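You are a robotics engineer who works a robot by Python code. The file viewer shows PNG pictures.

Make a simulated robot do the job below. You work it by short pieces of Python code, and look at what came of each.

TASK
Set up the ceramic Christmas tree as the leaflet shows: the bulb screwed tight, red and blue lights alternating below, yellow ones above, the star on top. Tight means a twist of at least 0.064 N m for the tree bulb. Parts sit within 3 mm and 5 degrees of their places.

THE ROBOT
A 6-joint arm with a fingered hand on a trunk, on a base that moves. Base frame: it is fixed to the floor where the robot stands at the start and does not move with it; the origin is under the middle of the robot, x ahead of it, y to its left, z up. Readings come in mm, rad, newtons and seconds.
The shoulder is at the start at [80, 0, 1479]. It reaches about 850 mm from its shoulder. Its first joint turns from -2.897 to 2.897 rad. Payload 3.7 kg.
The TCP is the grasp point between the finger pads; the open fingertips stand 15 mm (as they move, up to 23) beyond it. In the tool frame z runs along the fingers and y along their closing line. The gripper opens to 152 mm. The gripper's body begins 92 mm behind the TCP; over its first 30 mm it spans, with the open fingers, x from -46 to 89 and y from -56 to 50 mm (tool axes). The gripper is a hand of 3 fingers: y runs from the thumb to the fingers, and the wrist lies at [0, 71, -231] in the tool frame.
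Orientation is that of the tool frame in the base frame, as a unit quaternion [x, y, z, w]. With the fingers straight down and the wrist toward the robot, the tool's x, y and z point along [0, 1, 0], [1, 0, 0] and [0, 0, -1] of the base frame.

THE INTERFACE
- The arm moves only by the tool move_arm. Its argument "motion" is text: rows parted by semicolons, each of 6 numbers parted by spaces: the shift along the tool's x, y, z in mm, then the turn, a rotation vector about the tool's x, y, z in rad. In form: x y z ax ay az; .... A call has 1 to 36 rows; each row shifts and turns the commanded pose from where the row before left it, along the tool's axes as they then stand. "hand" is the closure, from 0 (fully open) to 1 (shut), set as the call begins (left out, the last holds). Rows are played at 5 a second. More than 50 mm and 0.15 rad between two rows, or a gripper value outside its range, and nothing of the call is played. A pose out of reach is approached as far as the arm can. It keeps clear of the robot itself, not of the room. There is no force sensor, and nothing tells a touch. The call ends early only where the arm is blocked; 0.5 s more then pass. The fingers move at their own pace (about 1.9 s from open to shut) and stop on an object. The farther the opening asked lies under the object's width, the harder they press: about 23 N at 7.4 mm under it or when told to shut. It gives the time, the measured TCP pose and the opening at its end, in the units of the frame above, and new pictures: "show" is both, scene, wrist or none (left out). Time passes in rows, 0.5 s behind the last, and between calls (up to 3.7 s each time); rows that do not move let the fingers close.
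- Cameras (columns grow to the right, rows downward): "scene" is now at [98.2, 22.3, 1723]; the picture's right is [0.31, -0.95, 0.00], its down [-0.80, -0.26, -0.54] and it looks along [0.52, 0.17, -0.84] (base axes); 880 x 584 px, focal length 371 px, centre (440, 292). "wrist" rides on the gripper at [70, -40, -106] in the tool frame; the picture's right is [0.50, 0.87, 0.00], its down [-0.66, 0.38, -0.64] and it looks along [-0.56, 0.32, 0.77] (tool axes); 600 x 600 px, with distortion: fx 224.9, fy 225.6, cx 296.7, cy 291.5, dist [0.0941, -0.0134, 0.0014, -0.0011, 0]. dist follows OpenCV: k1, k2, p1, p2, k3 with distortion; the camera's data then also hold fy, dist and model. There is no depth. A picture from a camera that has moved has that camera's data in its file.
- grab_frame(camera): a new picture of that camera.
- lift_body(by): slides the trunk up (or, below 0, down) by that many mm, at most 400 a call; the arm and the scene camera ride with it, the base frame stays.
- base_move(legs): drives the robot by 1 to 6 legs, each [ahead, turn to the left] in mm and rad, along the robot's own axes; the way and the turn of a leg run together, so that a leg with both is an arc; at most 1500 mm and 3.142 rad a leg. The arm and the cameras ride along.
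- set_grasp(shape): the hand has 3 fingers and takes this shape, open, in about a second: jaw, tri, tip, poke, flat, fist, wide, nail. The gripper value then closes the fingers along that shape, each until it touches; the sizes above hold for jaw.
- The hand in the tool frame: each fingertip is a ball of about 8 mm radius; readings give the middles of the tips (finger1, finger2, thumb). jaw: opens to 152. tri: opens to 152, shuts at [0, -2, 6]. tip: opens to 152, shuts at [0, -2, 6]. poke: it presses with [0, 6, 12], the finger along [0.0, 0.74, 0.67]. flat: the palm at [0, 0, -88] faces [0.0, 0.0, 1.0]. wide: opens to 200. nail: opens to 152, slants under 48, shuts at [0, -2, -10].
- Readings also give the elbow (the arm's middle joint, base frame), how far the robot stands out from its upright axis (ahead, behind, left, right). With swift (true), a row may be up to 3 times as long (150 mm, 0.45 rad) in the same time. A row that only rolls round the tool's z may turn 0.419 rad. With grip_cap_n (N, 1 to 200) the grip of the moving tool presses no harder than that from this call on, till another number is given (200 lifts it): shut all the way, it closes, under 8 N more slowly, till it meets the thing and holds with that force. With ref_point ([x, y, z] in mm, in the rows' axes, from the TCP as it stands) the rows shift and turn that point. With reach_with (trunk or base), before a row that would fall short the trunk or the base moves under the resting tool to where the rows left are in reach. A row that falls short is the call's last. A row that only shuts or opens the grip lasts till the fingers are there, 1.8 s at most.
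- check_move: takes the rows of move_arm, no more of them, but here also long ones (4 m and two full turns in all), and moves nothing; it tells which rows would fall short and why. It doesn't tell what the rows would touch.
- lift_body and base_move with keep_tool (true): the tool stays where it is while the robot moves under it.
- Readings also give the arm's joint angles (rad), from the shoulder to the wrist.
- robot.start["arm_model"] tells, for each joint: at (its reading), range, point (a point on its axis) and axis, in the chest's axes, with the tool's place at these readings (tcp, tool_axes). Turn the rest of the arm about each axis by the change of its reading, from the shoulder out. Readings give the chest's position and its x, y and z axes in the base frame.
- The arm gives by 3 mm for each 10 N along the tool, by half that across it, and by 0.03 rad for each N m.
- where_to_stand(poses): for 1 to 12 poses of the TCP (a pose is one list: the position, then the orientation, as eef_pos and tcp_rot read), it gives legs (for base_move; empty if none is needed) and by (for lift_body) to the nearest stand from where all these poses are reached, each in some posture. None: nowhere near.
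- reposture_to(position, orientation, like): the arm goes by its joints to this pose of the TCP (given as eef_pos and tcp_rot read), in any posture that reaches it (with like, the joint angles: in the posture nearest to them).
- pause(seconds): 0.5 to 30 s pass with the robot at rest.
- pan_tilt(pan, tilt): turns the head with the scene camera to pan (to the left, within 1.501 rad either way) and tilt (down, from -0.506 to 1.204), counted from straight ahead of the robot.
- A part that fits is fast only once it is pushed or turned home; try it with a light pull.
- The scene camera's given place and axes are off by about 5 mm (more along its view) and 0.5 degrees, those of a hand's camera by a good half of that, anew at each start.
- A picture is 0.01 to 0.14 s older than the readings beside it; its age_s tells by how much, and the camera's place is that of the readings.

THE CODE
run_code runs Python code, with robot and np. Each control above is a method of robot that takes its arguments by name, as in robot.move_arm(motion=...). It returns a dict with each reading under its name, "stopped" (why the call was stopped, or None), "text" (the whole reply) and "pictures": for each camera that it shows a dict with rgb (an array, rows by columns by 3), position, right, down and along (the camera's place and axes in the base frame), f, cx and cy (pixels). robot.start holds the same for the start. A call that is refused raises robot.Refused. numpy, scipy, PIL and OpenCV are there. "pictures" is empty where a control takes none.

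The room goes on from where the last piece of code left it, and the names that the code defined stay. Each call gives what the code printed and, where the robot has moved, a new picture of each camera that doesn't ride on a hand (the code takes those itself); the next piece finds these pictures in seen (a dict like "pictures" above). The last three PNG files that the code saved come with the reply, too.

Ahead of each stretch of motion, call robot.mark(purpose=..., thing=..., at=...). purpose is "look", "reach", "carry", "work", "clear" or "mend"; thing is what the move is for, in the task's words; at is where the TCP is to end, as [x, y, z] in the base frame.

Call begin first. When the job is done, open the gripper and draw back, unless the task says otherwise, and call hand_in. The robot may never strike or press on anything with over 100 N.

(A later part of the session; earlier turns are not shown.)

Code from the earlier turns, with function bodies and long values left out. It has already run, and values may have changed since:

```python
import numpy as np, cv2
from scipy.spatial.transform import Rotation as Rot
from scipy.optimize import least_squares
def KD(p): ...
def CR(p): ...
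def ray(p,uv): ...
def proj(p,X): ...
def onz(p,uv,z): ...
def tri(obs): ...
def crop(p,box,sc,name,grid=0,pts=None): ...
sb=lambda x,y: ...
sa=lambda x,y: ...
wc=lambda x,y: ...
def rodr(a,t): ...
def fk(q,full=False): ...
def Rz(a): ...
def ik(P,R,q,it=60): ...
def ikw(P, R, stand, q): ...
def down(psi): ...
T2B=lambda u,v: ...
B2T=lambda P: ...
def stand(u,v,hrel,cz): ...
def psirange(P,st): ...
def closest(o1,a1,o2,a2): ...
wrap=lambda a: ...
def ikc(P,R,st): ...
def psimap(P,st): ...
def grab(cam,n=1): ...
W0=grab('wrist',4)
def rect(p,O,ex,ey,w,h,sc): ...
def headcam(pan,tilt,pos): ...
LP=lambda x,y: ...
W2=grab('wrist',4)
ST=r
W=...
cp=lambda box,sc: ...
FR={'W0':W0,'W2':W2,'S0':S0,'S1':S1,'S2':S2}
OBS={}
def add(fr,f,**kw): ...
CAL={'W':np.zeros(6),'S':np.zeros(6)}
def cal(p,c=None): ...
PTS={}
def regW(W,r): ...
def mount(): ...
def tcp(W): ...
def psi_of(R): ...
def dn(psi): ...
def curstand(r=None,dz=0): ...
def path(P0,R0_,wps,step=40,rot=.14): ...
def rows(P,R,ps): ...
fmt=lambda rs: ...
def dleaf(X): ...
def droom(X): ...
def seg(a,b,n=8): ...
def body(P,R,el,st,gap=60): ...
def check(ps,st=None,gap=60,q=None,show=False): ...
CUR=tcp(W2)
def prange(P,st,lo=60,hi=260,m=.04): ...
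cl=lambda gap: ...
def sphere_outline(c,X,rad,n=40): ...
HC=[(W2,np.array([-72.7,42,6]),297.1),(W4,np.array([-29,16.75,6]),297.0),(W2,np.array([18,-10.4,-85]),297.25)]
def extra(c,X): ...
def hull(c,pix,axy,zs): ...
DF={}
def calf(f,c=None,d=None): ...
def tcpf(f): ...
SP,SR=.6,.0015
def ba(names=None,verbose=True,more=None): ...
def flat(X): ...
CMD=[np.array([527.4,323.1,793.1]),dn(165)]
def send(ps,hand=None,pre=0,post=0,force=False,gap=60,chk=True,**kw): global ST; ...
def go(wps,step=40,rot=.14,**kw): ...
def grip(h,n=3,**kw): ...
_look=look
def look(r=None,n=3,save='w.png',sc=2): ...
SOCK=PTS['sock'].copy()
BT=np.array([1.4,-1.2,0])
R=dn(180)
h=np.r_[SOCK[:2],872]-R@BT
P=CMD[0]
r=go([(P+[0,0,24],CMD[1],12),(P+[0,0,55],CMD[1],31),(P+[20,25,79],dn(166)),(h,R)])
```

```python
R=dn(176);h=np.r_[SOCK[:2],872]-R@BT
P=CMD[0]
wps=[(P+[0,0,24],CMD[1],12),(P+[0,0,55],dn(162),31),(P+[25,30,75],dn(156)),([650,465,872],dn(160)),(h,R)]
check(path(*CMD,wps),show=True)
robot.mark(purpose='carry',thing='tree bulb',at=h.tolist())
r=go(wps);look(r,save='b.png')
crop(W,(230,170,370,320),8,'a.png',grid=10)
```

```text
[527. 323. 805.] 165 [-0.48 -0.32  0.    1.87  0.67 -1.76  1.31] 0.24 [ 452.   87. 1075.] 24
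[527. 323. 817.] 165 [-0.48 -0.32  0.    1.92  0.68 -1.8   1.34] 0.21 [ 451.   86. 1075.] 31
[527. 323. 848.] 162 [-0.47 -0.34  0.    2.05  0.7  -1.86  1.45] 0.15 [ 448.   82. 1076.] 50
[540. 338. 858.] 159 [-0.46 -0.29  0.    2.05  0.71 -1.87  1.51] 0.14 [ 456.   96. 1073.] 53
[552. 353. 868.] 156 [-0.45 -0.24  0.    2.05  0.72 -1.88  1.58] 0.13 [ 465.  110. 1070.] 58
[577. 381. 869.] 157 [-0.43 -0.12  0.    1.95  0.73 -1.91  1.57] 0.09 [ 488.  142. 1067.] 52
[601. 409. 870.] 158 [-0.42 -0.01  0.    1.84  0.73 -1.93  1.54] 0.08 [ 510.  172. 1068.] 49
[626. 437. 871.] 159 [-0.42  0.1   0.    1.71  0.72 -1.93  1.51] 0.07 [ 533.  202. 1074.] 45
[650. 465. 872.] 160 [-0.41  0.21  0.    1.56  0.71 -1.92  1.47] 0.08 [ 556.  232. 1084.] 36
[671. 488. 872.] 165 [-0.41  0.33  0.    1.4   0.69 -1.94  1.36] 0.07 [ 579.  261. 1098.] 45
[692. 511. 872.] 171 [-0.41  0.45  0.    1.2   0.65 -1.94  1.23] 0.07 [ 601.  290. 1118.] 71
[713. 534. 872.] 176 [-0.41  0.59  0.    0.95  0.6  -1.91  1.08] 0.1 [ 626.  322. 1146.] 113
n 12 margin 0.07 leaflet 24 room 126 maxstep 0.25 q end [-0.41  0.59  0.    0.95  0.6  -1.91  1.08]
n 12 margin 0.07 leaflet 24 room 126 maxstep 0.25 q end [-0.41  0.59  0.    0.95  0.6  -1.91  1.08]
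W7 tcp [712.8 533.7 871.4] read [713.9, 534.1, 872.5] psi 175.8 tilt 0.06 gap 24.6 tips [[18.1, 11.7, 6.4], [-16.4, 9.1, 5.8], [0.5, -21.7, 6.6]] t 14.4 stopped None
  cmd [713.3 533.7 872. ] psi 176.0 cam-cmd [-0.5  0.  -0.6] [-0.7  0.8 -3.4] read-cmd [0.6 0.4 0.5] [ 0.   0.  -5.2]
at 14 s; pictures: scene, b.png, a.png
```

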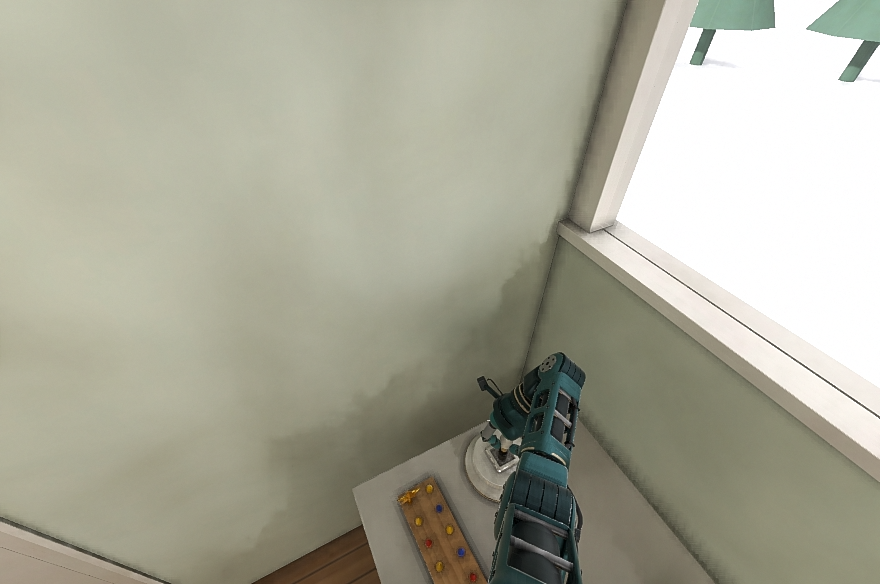

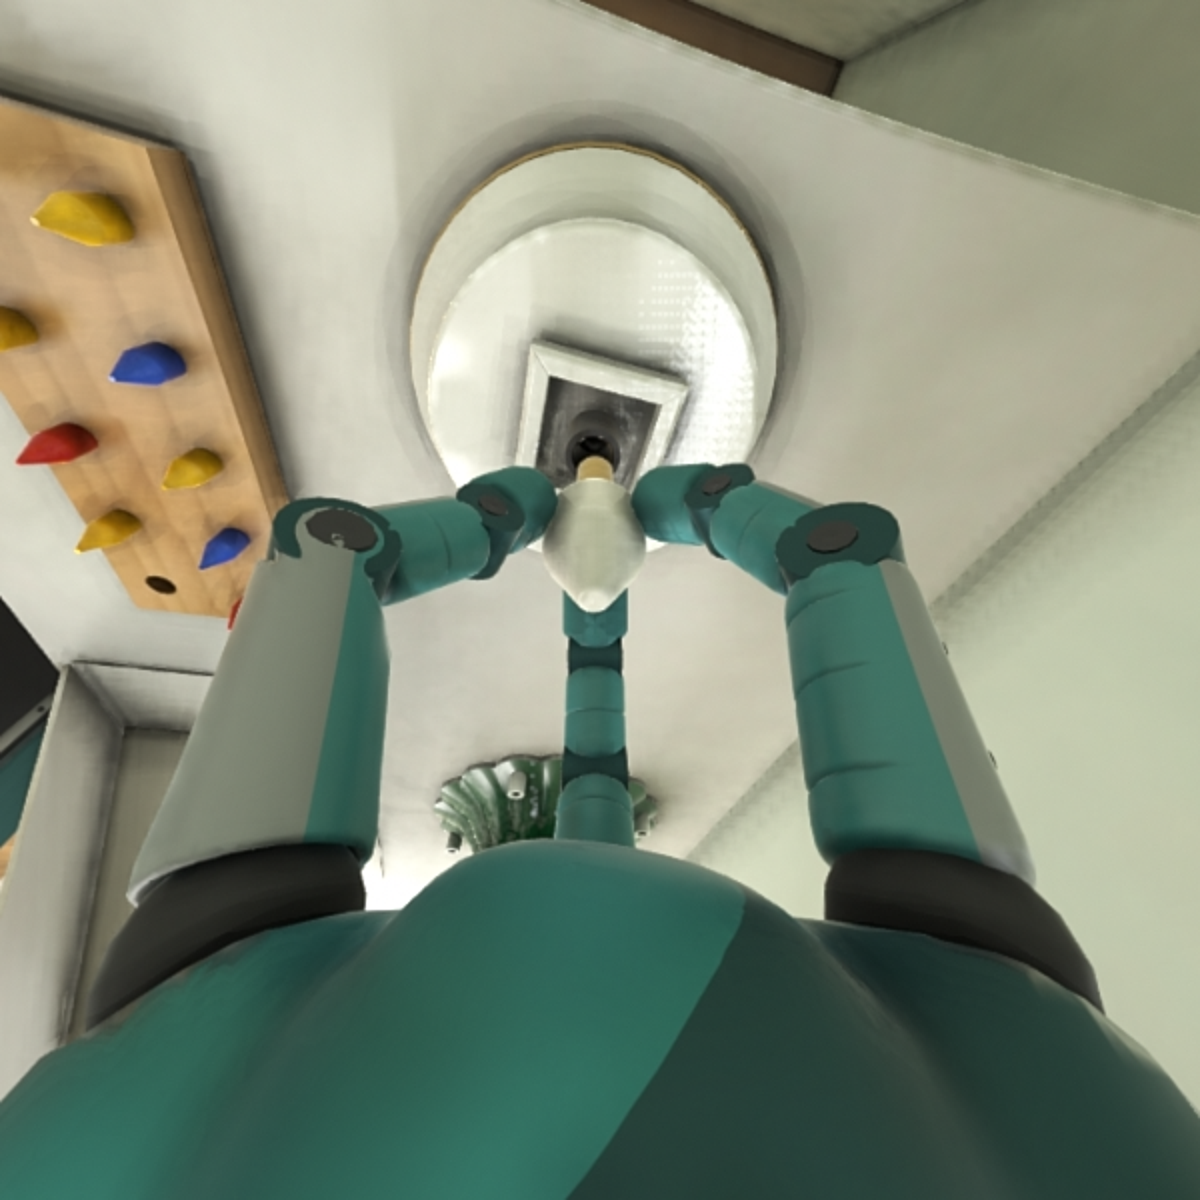

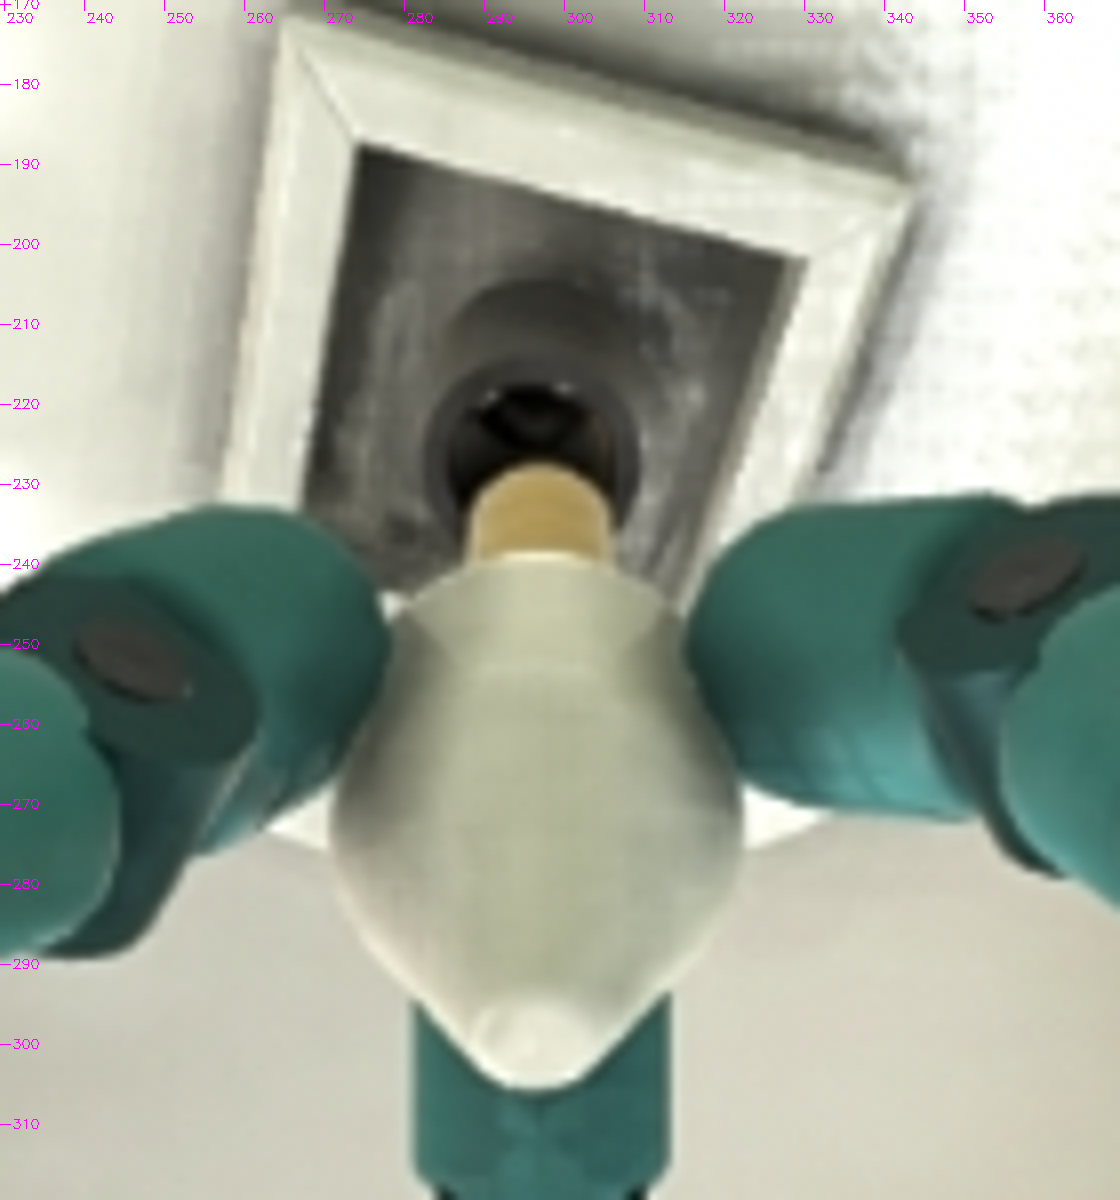

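```python
W7=W
crop(W7,(0,40,150,320),4.5,'a.png',grid=10)
g=(np.clip(W7['rgb'].astype(float)/255,0,1)**.55*255).astype(np.uint8)
crop(g,(272,198,322,248),22,'b.png',grid=5)
```

```text
at 14 s; pictures: a.png, b.png
```

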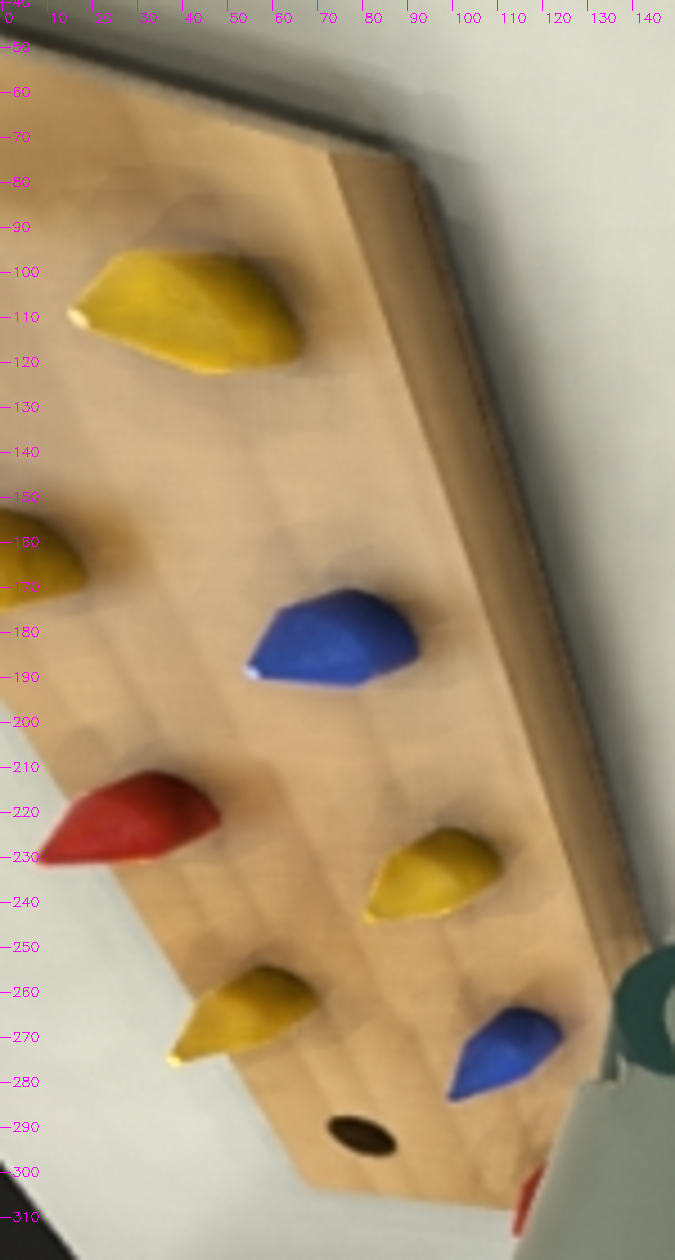

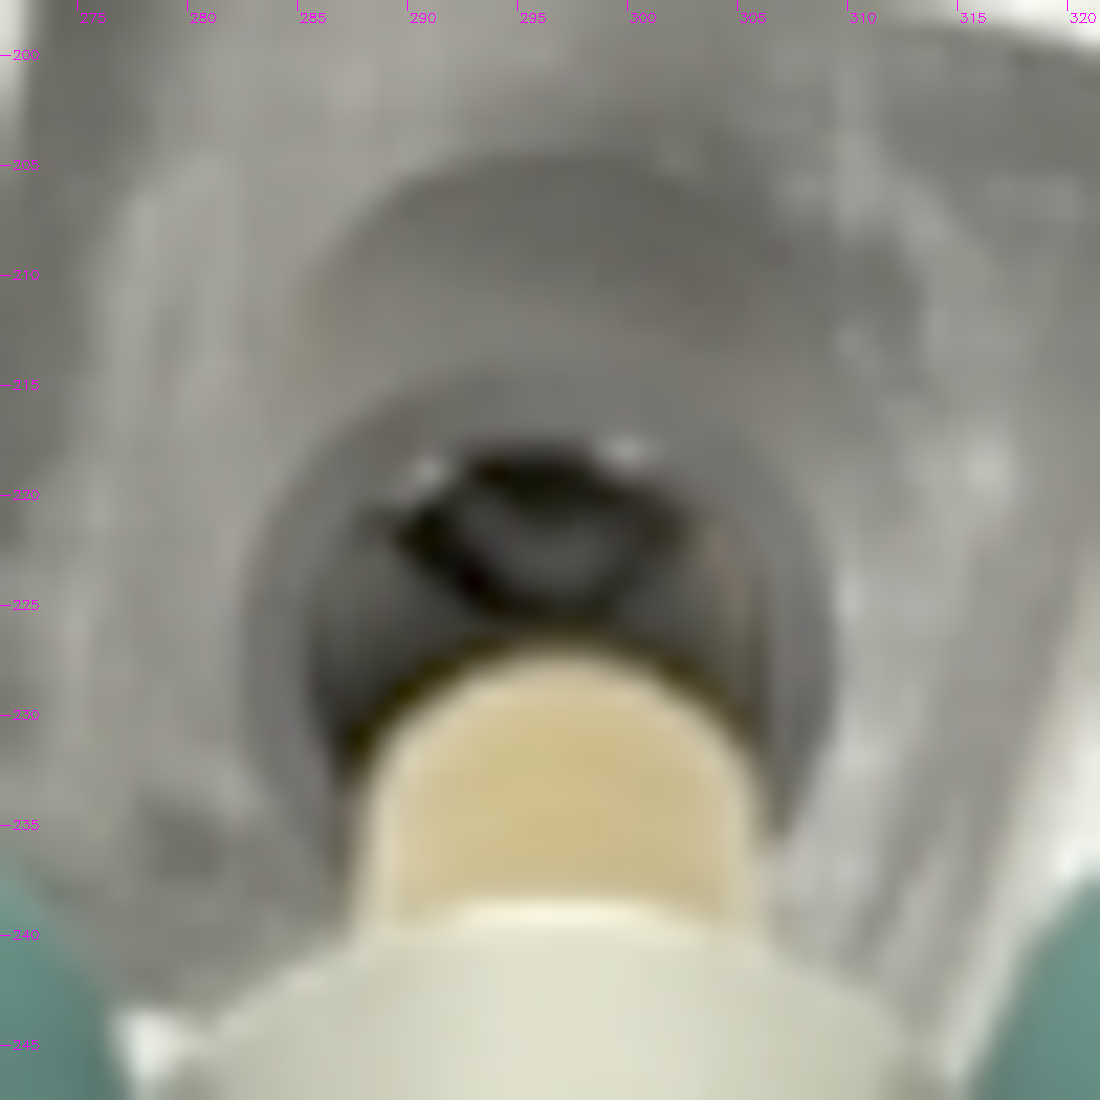

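```python
add('W7',cp((0,40),4.5),F5=(78,319),F4=(252,672),F3=(370,917),F2=(452,1097),N3=(43,860),N2=(174,1060),tFL=(328,150),tNR=(305,1187))
add('W7',cp((230,170),8),qNL=(357,141),qFL=(808,261))
OBS['sock']['W7']=(296.05,228.2)
ba(more=flat)
c=calf('W7');P,R=tcpf('W7')
print('hole in tray',onz(c,cp((0,40),4.5)(362,1136),PTS['tFL'][2]))
print('sock tool',R.T@(PTS['sock']-P))
def ontool(f,uv,z):
    c=calf(f);P,R=tcpf(f);o,d=ray(c,uv);o=R.T@(o-P);d=R.T@d;return o+d*(z-o[2])/d[2]
for z in(40,44,48,52): print(z,ontool('W7',(297.0,235.2),z),np.linalg.norm(ontool('W7',(288.2,235.2),z)-ontool('W7',(305.8,235.2),z)))
top=cp((230,170),8)(536,1042);print('top',[ontool('W7',top,z) for z in(-26,-24,-22)])
zz=(R.T@(PTS['sock']-P))[2];print('inner dia',np.linalg.norm(ontool('W7',(285.5,228.2),zz)-ontool('W7',(306.6,228.2),zz)))
```

```text
W [-0.1    2.377  1.924] [-1.05  -1.514 -2.018] sd [0.11  1.944 2.187] [2.013 1.067 1.938]
S [ 1.79  -1.705  1.922] [-1.757 -2.097 -3.785]
{'W2': (0.18, [0.1, -0.1, 0.1]), 'W0': (0.21, [0.3, 0.4, -0.0]), 'W3': (0.21, [0.2, -0.3, 0.5]), 'W7': (0.19, [-0.0, 0.8, 0.5]), 'S1': (0.46, [-0.0, 0.0, -0.0]), 'W4': (0.34, [-0.7, -0.4, -0.3]), 'W5': (0.23, [-0.0, -0.2, -0.6]), 'S2': (0.17, [0.0, 0.0, 0.0])}
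big []
tNL [457.8 521.  761.2] [0.8 0.9 2.8]
tNLb [457.5 520.6 743.5] [0.8 0.9 2.9]
tFL [544.7 542.8 761.1] [0.8 0.9 2.8]
tNR [514.6 299.1 761.5] [0.7 1.1 2.8]
tFR [600.3 321.4 761.1] [0.9 1.3 2.8]
N2 [516.6 370.1 788.9] [0.6 1.  2.8]
N3 [505.2 414.5 788.6] [0.6 0.9 2.8]
N4 [493.8 458.4 788.7] [0.8 1.  2.8]
F1 [575.9 337.9 788.7] [0.9 1.2 2.8]
F2 [564.7 382.2 788.8] [0.7 1.  2.8]
F3 [553.5 426.7 788.7] [0.7 0.9 2.8]
F4 [542.2 471.2 788.7] [0.7 0.9 2.8]
F5 [530.8 515.4 788.7] [0.8 0.9 2.8]
bulbtop [527.4 325.9 817. ] [0.6 1.1 2.8]
sL [456.  494.9 802.4] [0.9 2.5 4.8]
sR [509.2 510.3 805.7] [1.8 2.4 4.9]
sT [483.4 501.2 822.7] [1.2 2.3 4.3]
qNL [685.7 551.6 800.6] [0.9 1.  2.9]
qNR [695.1 509.3 800.6] [1.1 1.1 2.9]
qFL [728.2 560.8 800.7] [1.  1.1 2.9]
qFR [737.5 518.6 800.7] [1.2 1.2 2.9]
sock [711.5 534.9 810.6] [0.9 1.1 2.9]
hole in tray [527.887 325.868 761.065]
sock tool [ 0.245 -1.207 61.17 ]
40 [ 4.371 -2.705 40.   ] 12.338435992830393
44 [ 2.672 -1.725 44.   ] 12.675060733198347
48 [ 0.973 -0.744 48.   ] 13.011685473566297
52 [-0.726  0.237 52.   ] 13.34831021393424
top [array([  3.315,  -2.314, -26.   ]), array([  1.744,  -1.413, -24.   ]), array([  0.173,  -0.511, -22.   ])]
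inner dia 16.55220854128134
at 14 s; pictures: none, as the robot has not moved
```

```python
R=CMD[1];P=CMD[0]+R@np.array([-1.4,-0.1,0])
AXIS=P+R@np.array([1.7,-1.3,0]);BT=np.array([1.7,-1.3,0]);print(AXIS)
robot.mark(purpose='carry',thing='tree bulb',at=[P[0],P[1],849])
r=go([(P-[0,0,9],R,9),(P-[0,0,23],R,5)]);look(r,save=None)
crop(W,(230,170,370,320),8,'a.png',grid=10)
```

```text
[711.919 534.11  872.   ]
n 5 margin 0.12 leaflet 113 room 128 maxstep 0.03 q end [-0.41  0.61  0.    0.82  0.59 -1.82  1.02]
W8 tcp [713.6 532.7 849.9] read [713.3, 532.4, 850.3] psi 175.7 tilt 0.16 gap 25.2 tips [[17.6, 9.8, 6.5], [-16.4, 9.1, 5.8], [0.5, -21.7, 6.6]] t 15.9 stopped None
  cmd [713.1 532.3 849. ] psi 176.0 cam-cmd [0.5 0.4 0.9] [ 1.6  2.2 -4.4] read-cmd [0.2 0.1 1.3] [ 1.5  1.4 -5.2]
at 16 s; pictures: scene, a.png
```

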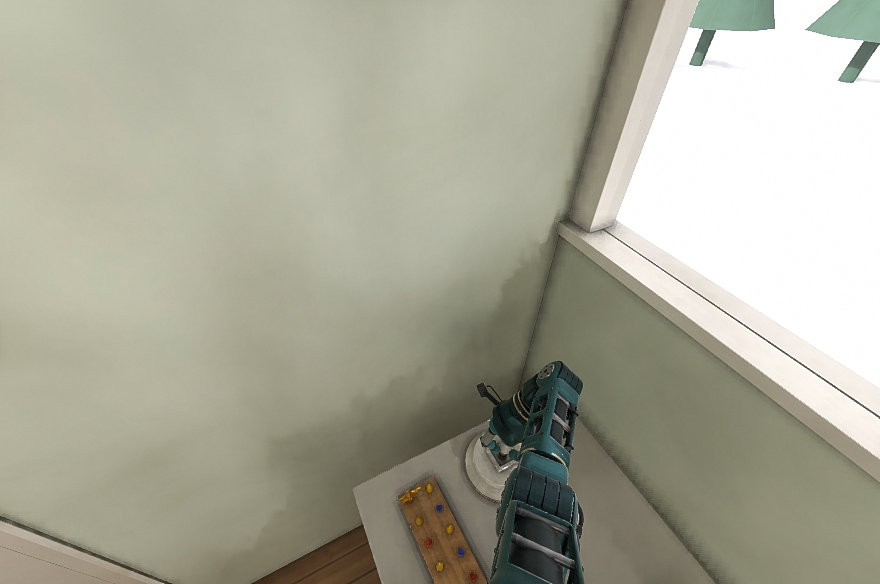

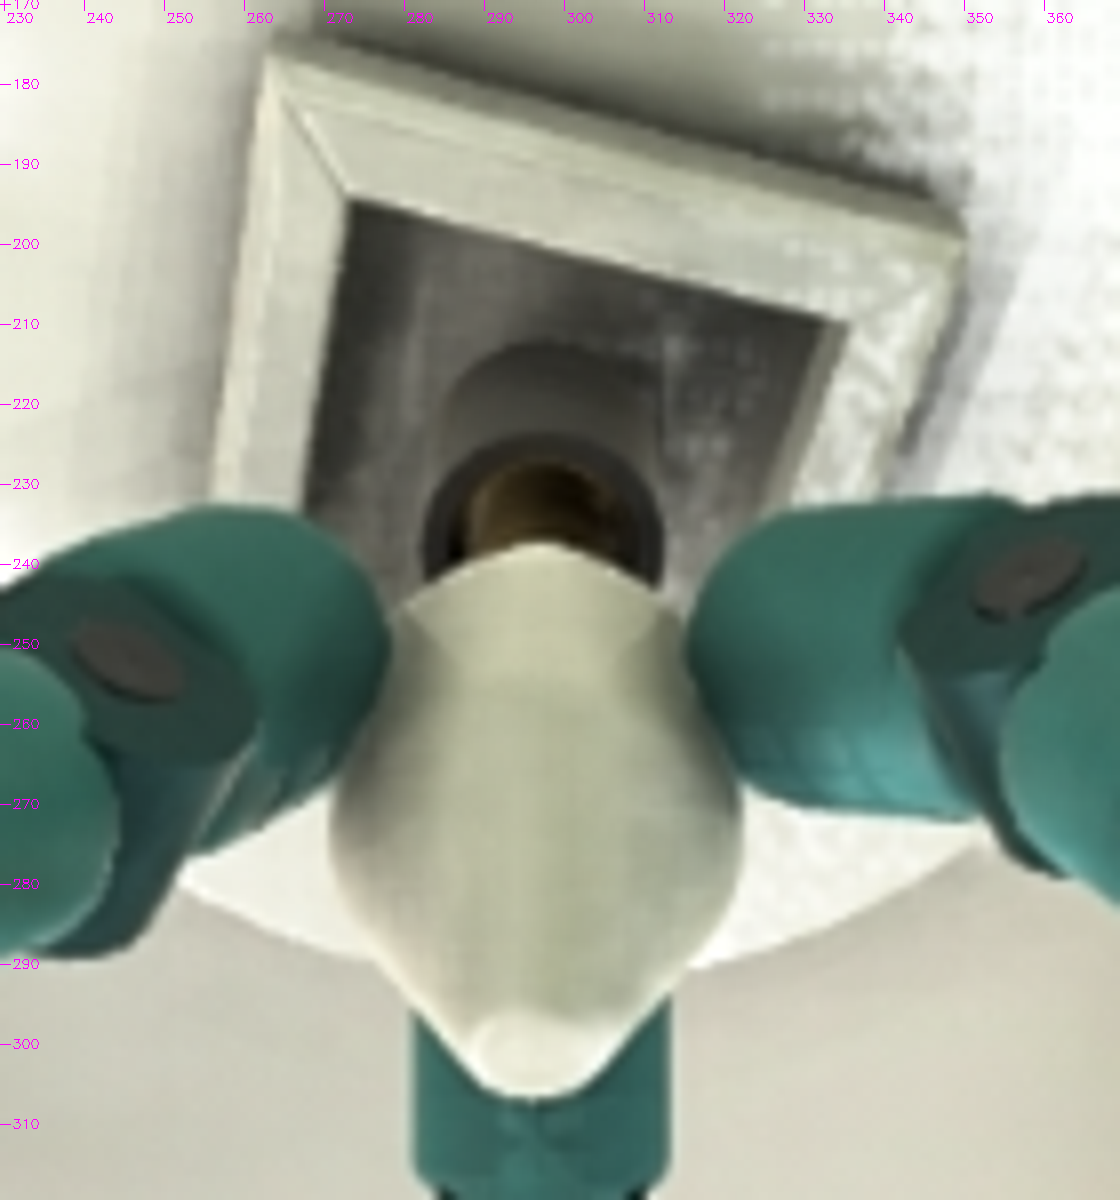

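```python
W8=W
robot.mark(purpose='work',thing='tree bulb',at=[CMD[0][0],CMD[0][1],846])
r=go([(CMD[0]-[0,0,3],CMD[1],3)]);look(r,save=None);W9=W
def shift(A,B,box):
    x0,y0,x1,y1=box;a=cv2.cvtColor(A['rgb'],cv2.COLOR_RGB2GRAY).astype(np.float32);b=cv2.cvtColor(B['rgb'],cv2.COLOR_RGB2GRAY).astype(np.float32)
    M=np.array([[1,0,x0],[0,1,y0]],np.float32)
    cc,M=cv2.findTransformECC(a[y0:y1,x0:x1].copy(),b,M,cv2.MOTION_TRANSLATION,(3,100,1e-6),None,1);return (M[:,2]-[x0,y0]).round(2),round(cc,3)
for n,b in dict(qNL=(262,184,284,206),qFL=(324,198,346,220),top=(280,292,314,312),F4=(30,175,85,205)).items(): print(n,shift(W8,W9,b))
c=calf('W8');print([ (proj(c,PTS[k]+[0,0,1])-proj(c,PTS[k])).round(2) for k in('qNL','qFL','F4')])
crop(W,(230,170,370,320),8,'a.png',grid=10)
```

```text
n 1 margin 0.20 leaflet 120 room 136 maxstep 0.04 q end [-0.41  0.61  0.    0.8   0.58 -1.81  1.01]
W9 tcp [712.7 534.2 847.5] read [712.5, 533.9, 847.8] psi 175.7 tilt 0.17 gap 25.7 tips [[18.6, 10.7, 5.7], [-16.4, 9.1, 5.8], [0.5, -21.7, 6.6]] t 16.6 stopped None
  cmd [713.1 532.3 846. ] psi 176.0 cam-cmd [-0.4  1.9  1.5] [ 2.   2.1 -5. ] read-cmd [-0.6  1.6  1.8] [ 2.8 -0.1 -5.2]
qNL (array([-0.84,  3.74]), 0.996)
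qFL (array([-0.65,  3.51]), 0.979)
top (array([ 0.21, -0.57]), 0.989)
F4 (array([-2.13,  3.41]), 0.994)
[array([-0.13,  0.5 ]), array([0.18, 0.55]), array([-1.4 ,  0.47])]
at 17 s; pictures: scene, a.png
```

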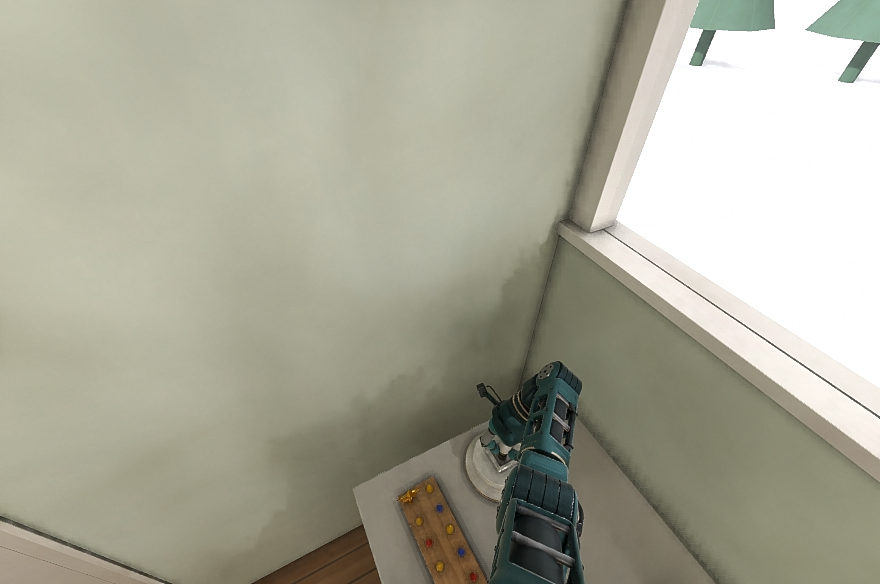

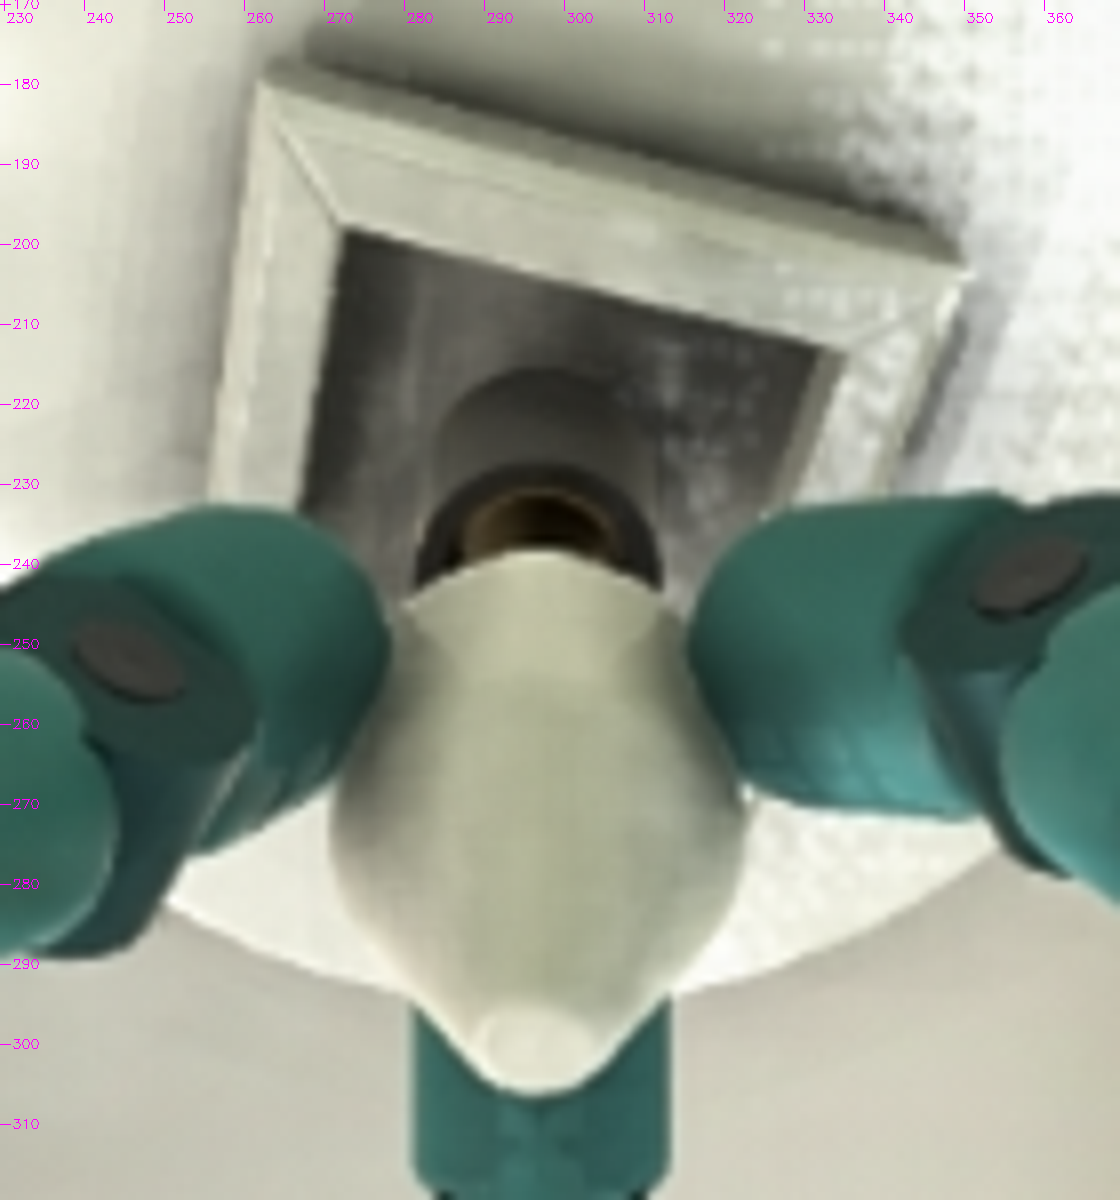

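```python
def relmove(A,B,pts,h=10):
    # camera translation (+ small turn) from A to B by tracking known 3D points
    cA=calf(A);uv=[];X=[]
    for k in pts:
        X3=PTS[k] if isinstance(k,str) else k
        u,v=proj(cA,X3);s,cc=shift(A,B,(int(u)-h,int(v)-h,int(u)+h+1,int(v)+h+1))
        if cc>.9: uv.append(np.array([u,v])+s);X.append(X3)
    def res(x):
        c=dict(cA);c['position']=cA['position']+x[:3];R2=Rot.from_rotvec(x[3:]).as_matrix()@CR(cA);c['right'],c['down'],c['along']=R2.T
        return np.r_[(proj(c,X)-np.array(uv)).ravel()/.15,x[3:]/.002]
    s=least_squares(res,np.zeros(6),x_scale=[1,1,1,.003,.003,.003]);return s.x[:3].round(2),(s.x[3:]*1e3).round(1),len(X)
TR_=['qNL','qFL','F4','F3','F2','F5','N2','tFL']
print(relmove(W8,W9,TR_))
r=go([(CMD[0]-[0,0,3],CMD[1],3)]);look(r,save=None);W10=W
print(relmove(W9,W10,TR_),shift(W9,W10,(280,292,314,312)))
crop(W,(230,170,370,320),8,'a.png',grid=10)
```

```text
Traceback (most recent call last):
  File "code32", line 14, in <module>
    print(relmove(W8,W9,TR_))
          ~~~~~~~^^^^^^^^^^^
  File "code32", line 7, in relmove
    u,v=proj(cA,X3);s,cc=shift(A,B,(int(u)-h,int(v)-h,int(u)+h+1,int(v)+h+1))
                         ~~~~~^^^^^^^^^^^^^^^^^^^^^^^^^^^^^^^^^^^^^^^^^^^^^^^
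  File "code31", line 8, in shift
    cc,M=cv2.findTransformECC(a[y0:y1,x0:x1].copy(),b,M,cv2.MOTION_TRANSLATION,(3,100,1e-6),None,1);return (M[:,2]-[x0,y0]).round(2),round(cc,3)
         ~~~~~~~~~~~~~~~~~~~~^^^^^^^^^^^^^^^^^^^^^^^^^^^^^^^^^^^^^^^^^^^^^^^^^^^^^^^^^^^^^^^^^^^^^^
cv2.error: OpenCV(4.12.0) /io/opencv/modules/video/src/ecc.cpp:574: error: (-7:Iterations do not converge) NaN encountered. in function 'findTransformECC'
at 17 s; pictures: none, as the robot has not moved
```

```python
_shift=shift
def shift(A,B,box):
    try: return _shift(A,B,box)
    except cv2.error: return np.zeros(2),0
print(relmove(W8,W9,TR_))
r=go([(CMD[0]-[0,0,3],CMD[1],3)]);look(r,save=None);W10=W
print(relmove(W9,W10,TR_),shift(W9,W10,(280,292,314,312)))
crop(W,(230,170,370,320),8,'a.png',grid=10)
```

```text
(array([-0.64,  1.54, -2.25]), array([ 0.3, -2.6, -0.2]), 6)
n 1 margin 0.21 leaflet 121 room 137 maxstep 0.03 q end [-0.41  0.62  0.    0.78  0.58 -1.79  1.  ]
W10 tcp [712.8 534.2 847.3] read [712.7, 533.9, 847.5] psi 175.7 tilt 0.23 gap 25.3 tips [[17.9, 9.6, 5.8], [-16.4, 9.1, 5.8], [0.5, -21.7, 6.6]] t 17.3 stopped None
  cmd [713.1 532.3 843. ] psi 176.0 cam-cmd [-0.3  1.8  4.3] [ 3.1  2.4 -4.6] read-cmd [-0.4  1.6  4.5] [ 5.7 -0.2 -5.2]
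(array([ 0.01, -0.16, -0.12]), array([ 1.5, -0.3,  0.6]), 6) (array([-0.03,  0.28]), 0.997)
at 17 s; pictures: scene, a.png
```

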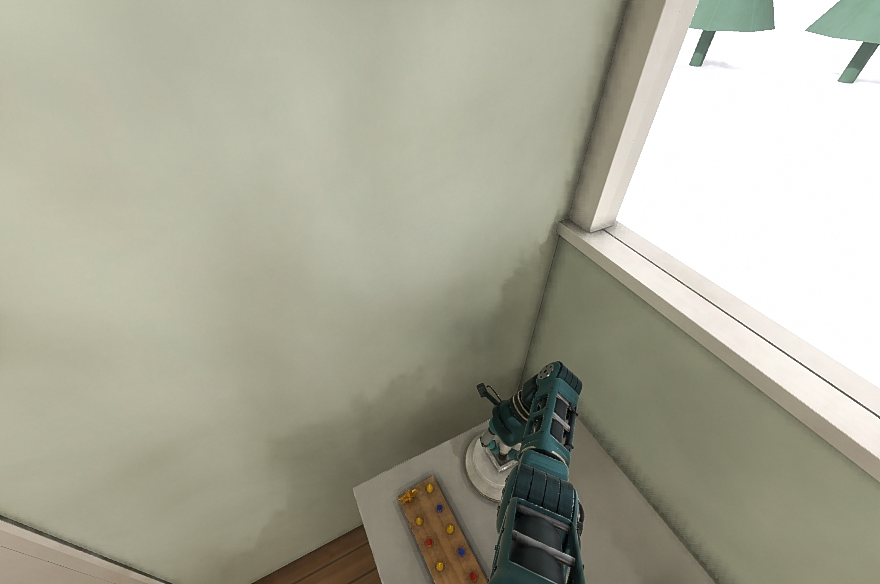

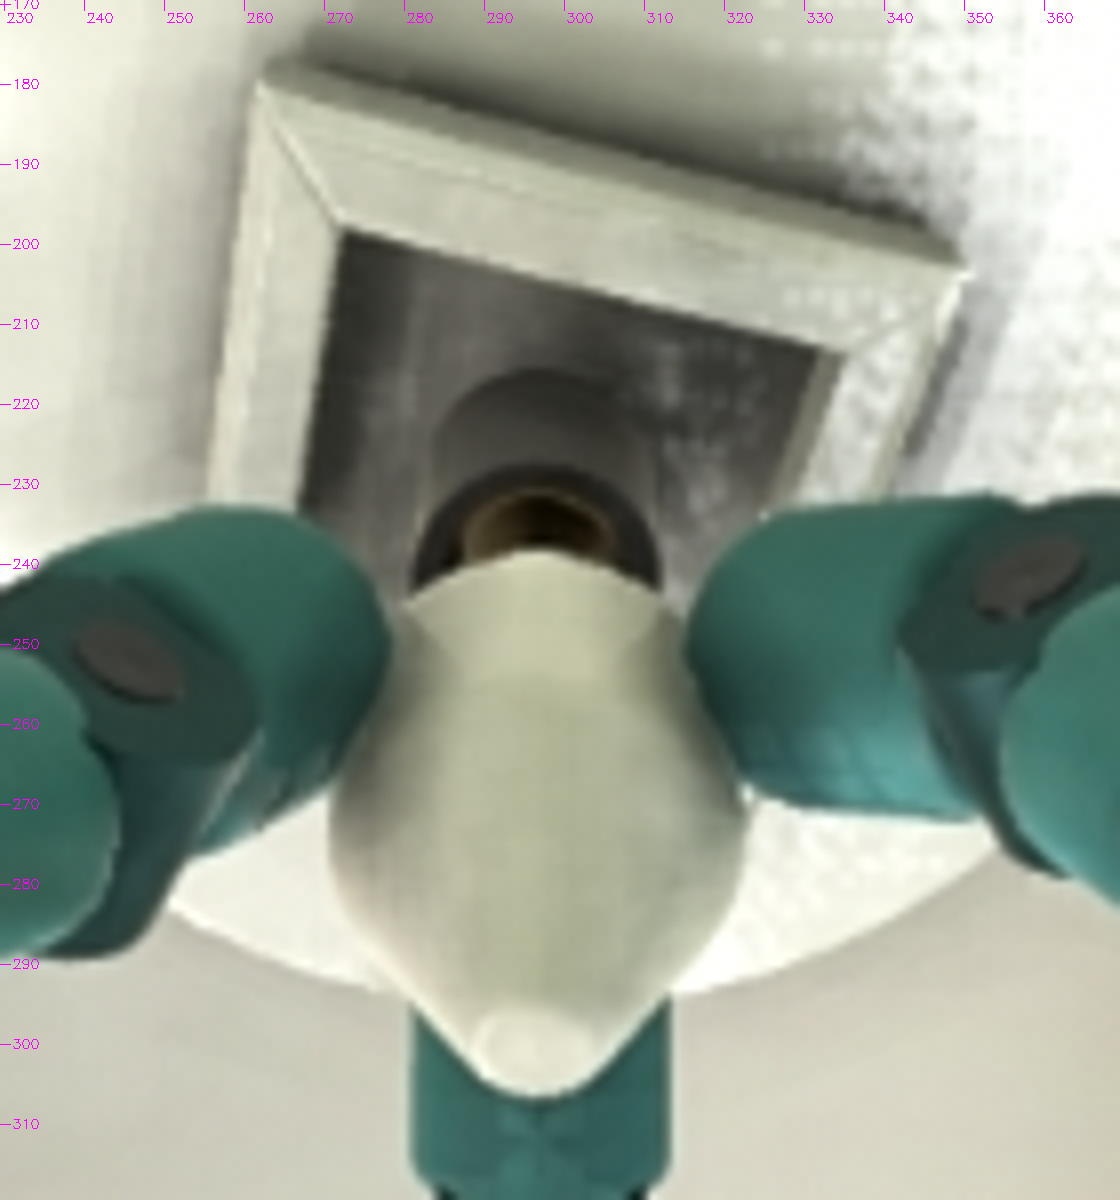

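```python
AXIS=np.array([711.6,535.7])
def arc(p0,p1,z0,z1,bt,d=7.5):
    n=int(np.ceil(abs(p1-p0)/d));return [(np.r_[AXIS,z0+(z1-z0)*i/n]-dn(p0+(p1-p0)*i/n)@bt,dn(p0+(p1-p0)*i/n)) for i in range(n+1)]
ps=arc(176,72,846,845.2,BT)
robot.mark(purpose='work',thing='tree bulb',at=ps[-1][0].tolist())
r=send(ps);look(r,save='b.png')
crop(W,(230,170,370,320),8,'a.png',grid=10)
```

```text
n 15 margin 0.14 leaflet 40 room 136 maxstep 0.18 q end [-0.51  0.23  0.    1.44  0.18 -0.99  2.86]
W11 tcp [709.4 534.7 846.9] read [709.5, 533.6, 846.8] psi 71.8 tilt 0.36 gap 25.4 tips [[17.9, 9.6, 5.8], [-16.4, 9.1, 5.8], [-0.5, -20.9, 6.7]] t 20.8 stopped None
  cmd [709.6 535.  845.2] psi 72.0 cam-cmd [-0.2 -0.3  1.7] [ 3.8  4.9 -3.2] read-cmd [-0.1 -1.4  1.6] [ 2.6  3.6 -1. ]
at 21 s; pictures: scene, b.png, a.png
```

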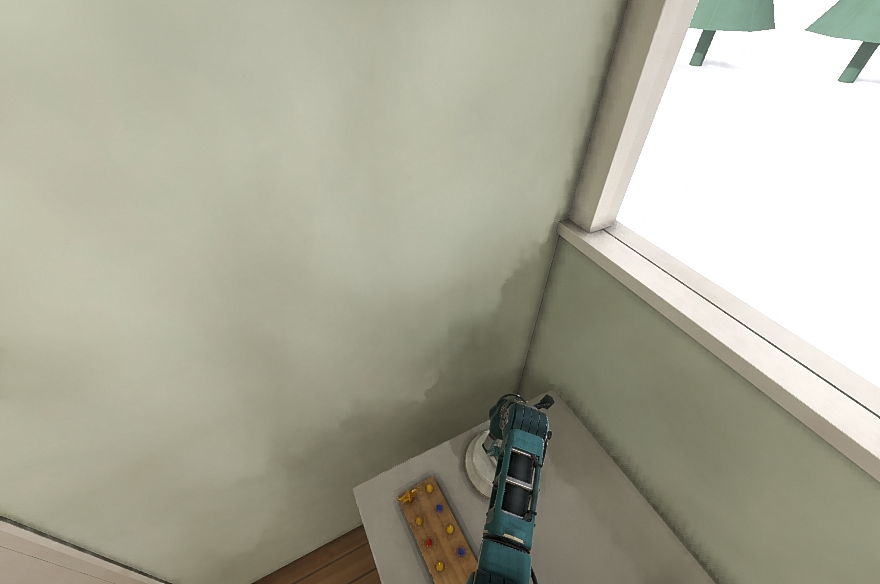

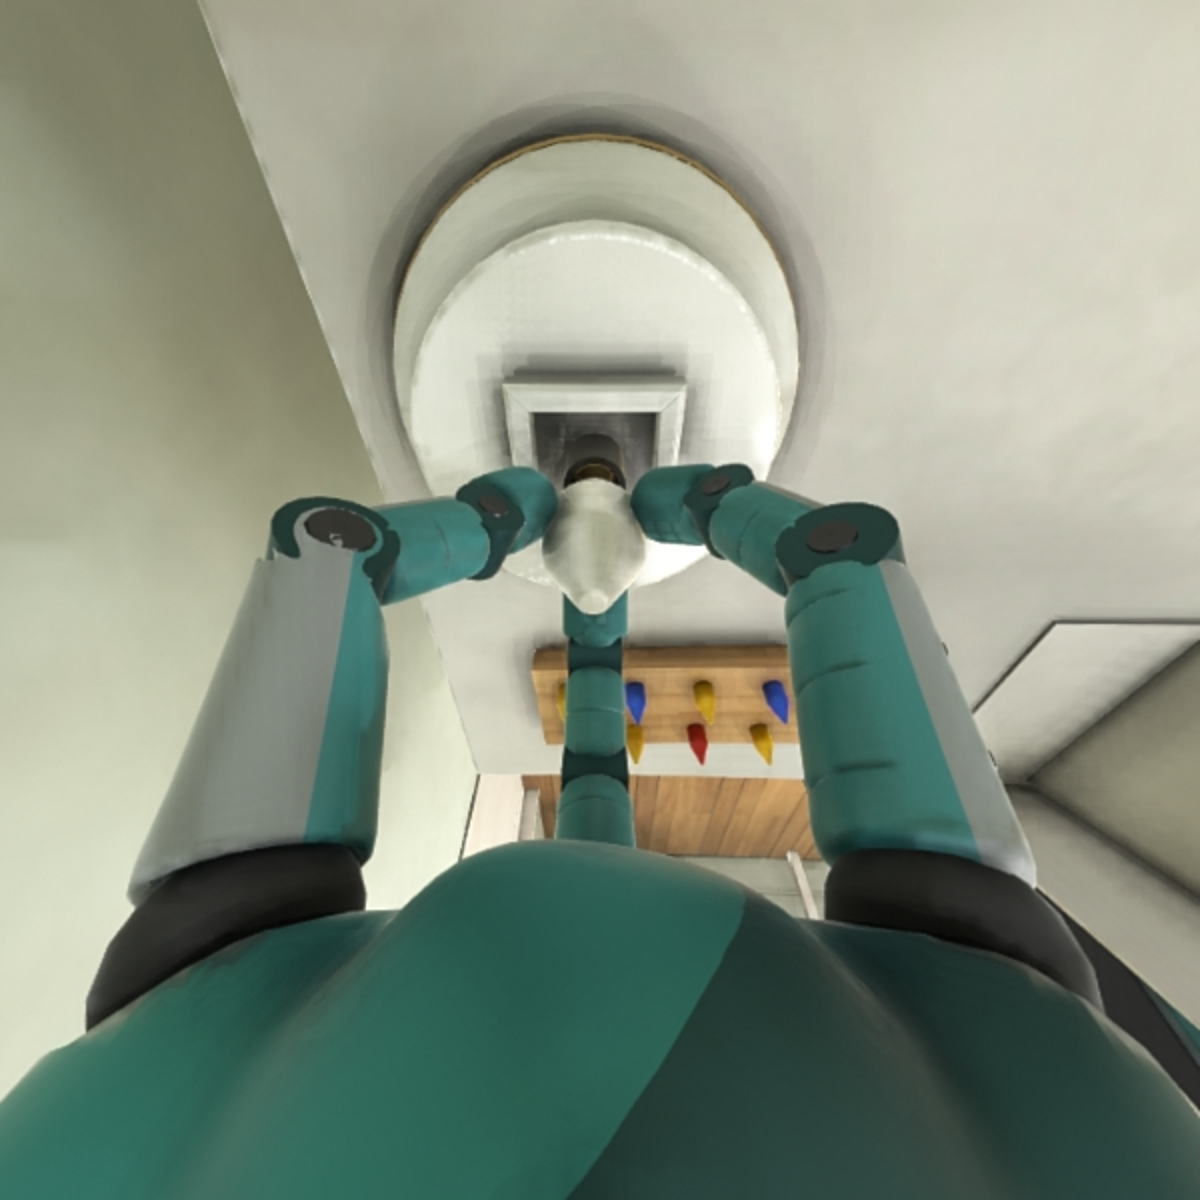

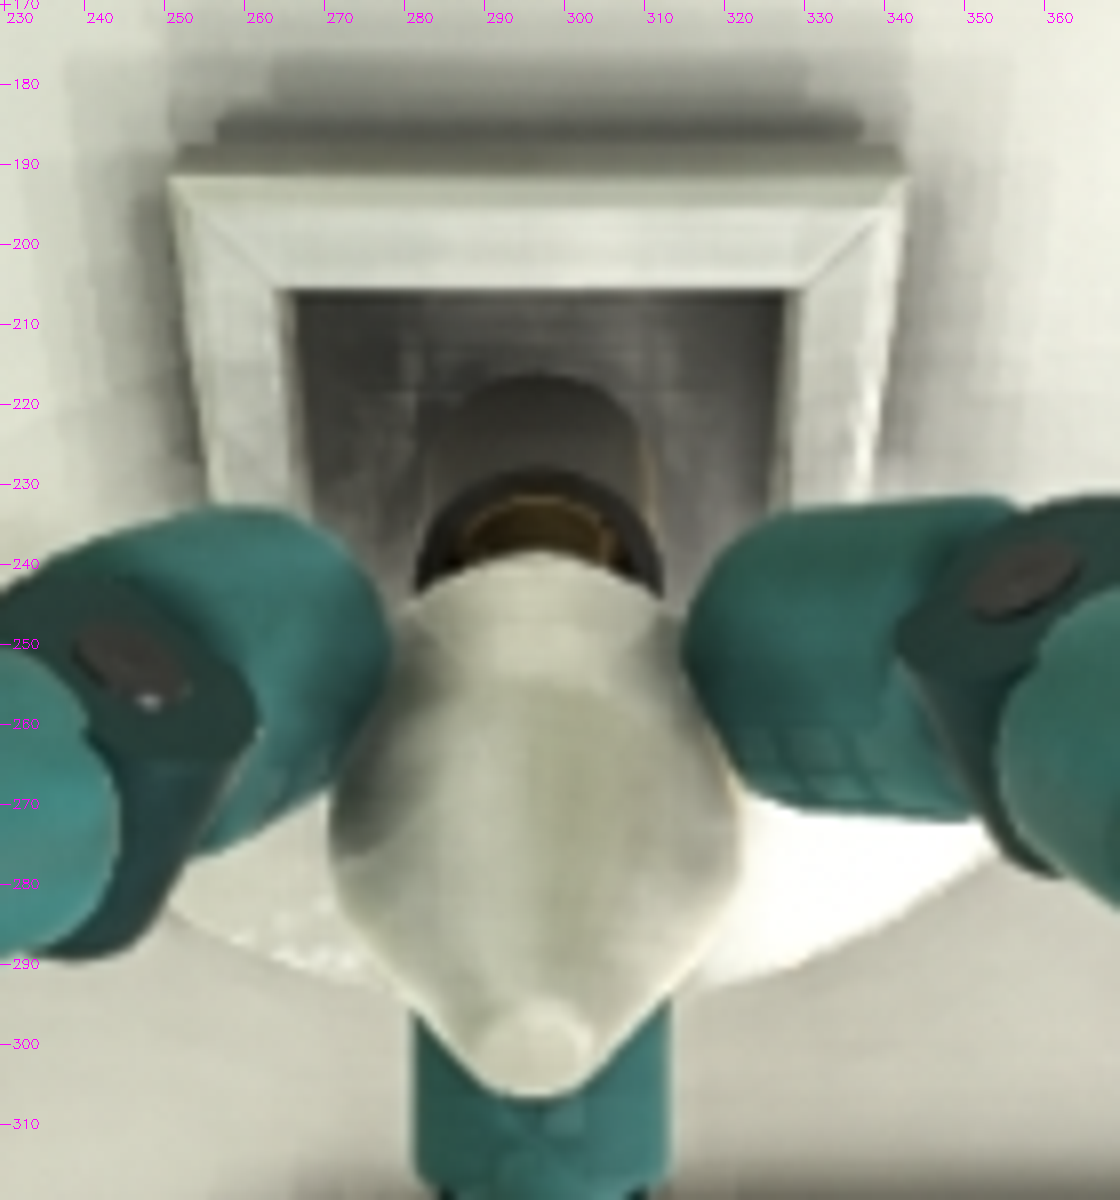

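```python
W11=W;AXIS=np.array([711.5,535.1]);B0=np.array([0,-.3,0])
def rollback(z,to=200):
    robot.mark(purpose='reach',thing='tree bulb',at=[AXIS[0],AXIS[1],z])
    p0=psi_of(CMD[1]);Pz=np.r_[AXIS,z];n=int(np.ceil((to-p0)/22))
    ps=[(CMD[0],CMD[1]),(Pz,CMD[1])]+[(Pz,dn(p0+(to-p0)*i/n)) for i in range(1,n+1)]
    return send(ps,hand=cl(41))
def stroke(z0,z1,cap,p1=70):
    robot.mark(purpose='work',thing='tree bulb',at=[AXIS[0],AXIS[1],z1])
    grip(1.0,n=2,grip_cap_n=cap);print('gap',ST['finger_gap'],ST['fingertips'])
    return send(arc(psi_of(CMD[1]),p1,z0,z1,np.zeros(3),8.2)[1:])
def bulbv(Wf):
    g=Wf['rgb'].astype(float).mean(2);pr=g[296:316,292:301].mean(1);d=-np.diff(pr);i=d.argmax();w=d[i-1:i+2];return 296+i+.5+(w[2]-w[0])/w.sum()
r=rollback(846.6);look(r,save=None);Wa=W;crop(W,(230,170,370,320),6,'a.png',grid=10)
r=stroke(846.6,845.4,6);look(r,save=None);Wb=W;crop(W,(230,170,370,320),6,'b.png',grid=10)
print(bulbv(W11),bulbv(Wa),bulbv(Wb))
```

```text
n 8 margin 0.14 leaflet 40 room 135 maxstep 0.48 q end [-0.46  0.76  0.    0.51  0.4  -1.85  0.61]
W12 tcp [711.3 534.7 847.6] read [711.1, 534.8, 846.4] psi 200.2 tilt 0.30 gap 40.3 tips [[26.0, 14.8, 6.1], [-24.6, 14.1, 6.0], [0.2, -28.8, 6.4]] t 23.7 stopped None
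  cmd [711.5 535.1 846.6] psi 200.0 cam-cmd [-0.2 -0.4  1. ] [5.2 0.  4.2] read-cmd [-0.4 -0.3 -0.2] [3.9 2.1 3.6]
gap 24.4 [[18.6, 10.9, 6.9], [-18.3, 9.8, 6.5], [-0.2, -20.3, 5.8]]
n 16 margin 0.10 leaflet 40 room 134 maxstep 0.19 q end [-0.52  0.23  0.    1.44  0.15 -0.99  2.9 ]
W13 tcp [711.5 535.  845.9] read [711.3, 535.3, 845.8] psi 69.7 tilt 0.49 gap 25.3 tips [[18.0, 10.6, 5.6], [-18.3, 9.8, 6.5], [-0.2, -20.3, 5.8]] t 28.8 stopped None
  cmd [711.5 535.1 845.4] psi 70.0 cam-cmd [-0.  -0.1  0.5] [ 8.5 -0.4 -4.4] read-cmd [-0.2  0.2  0.4] [ 5.9 -1.  -4.9]
306.5215477996965 308.6929229277751 308.3091239854464
at 29 s; pictures: scene, a.png, b.png
```

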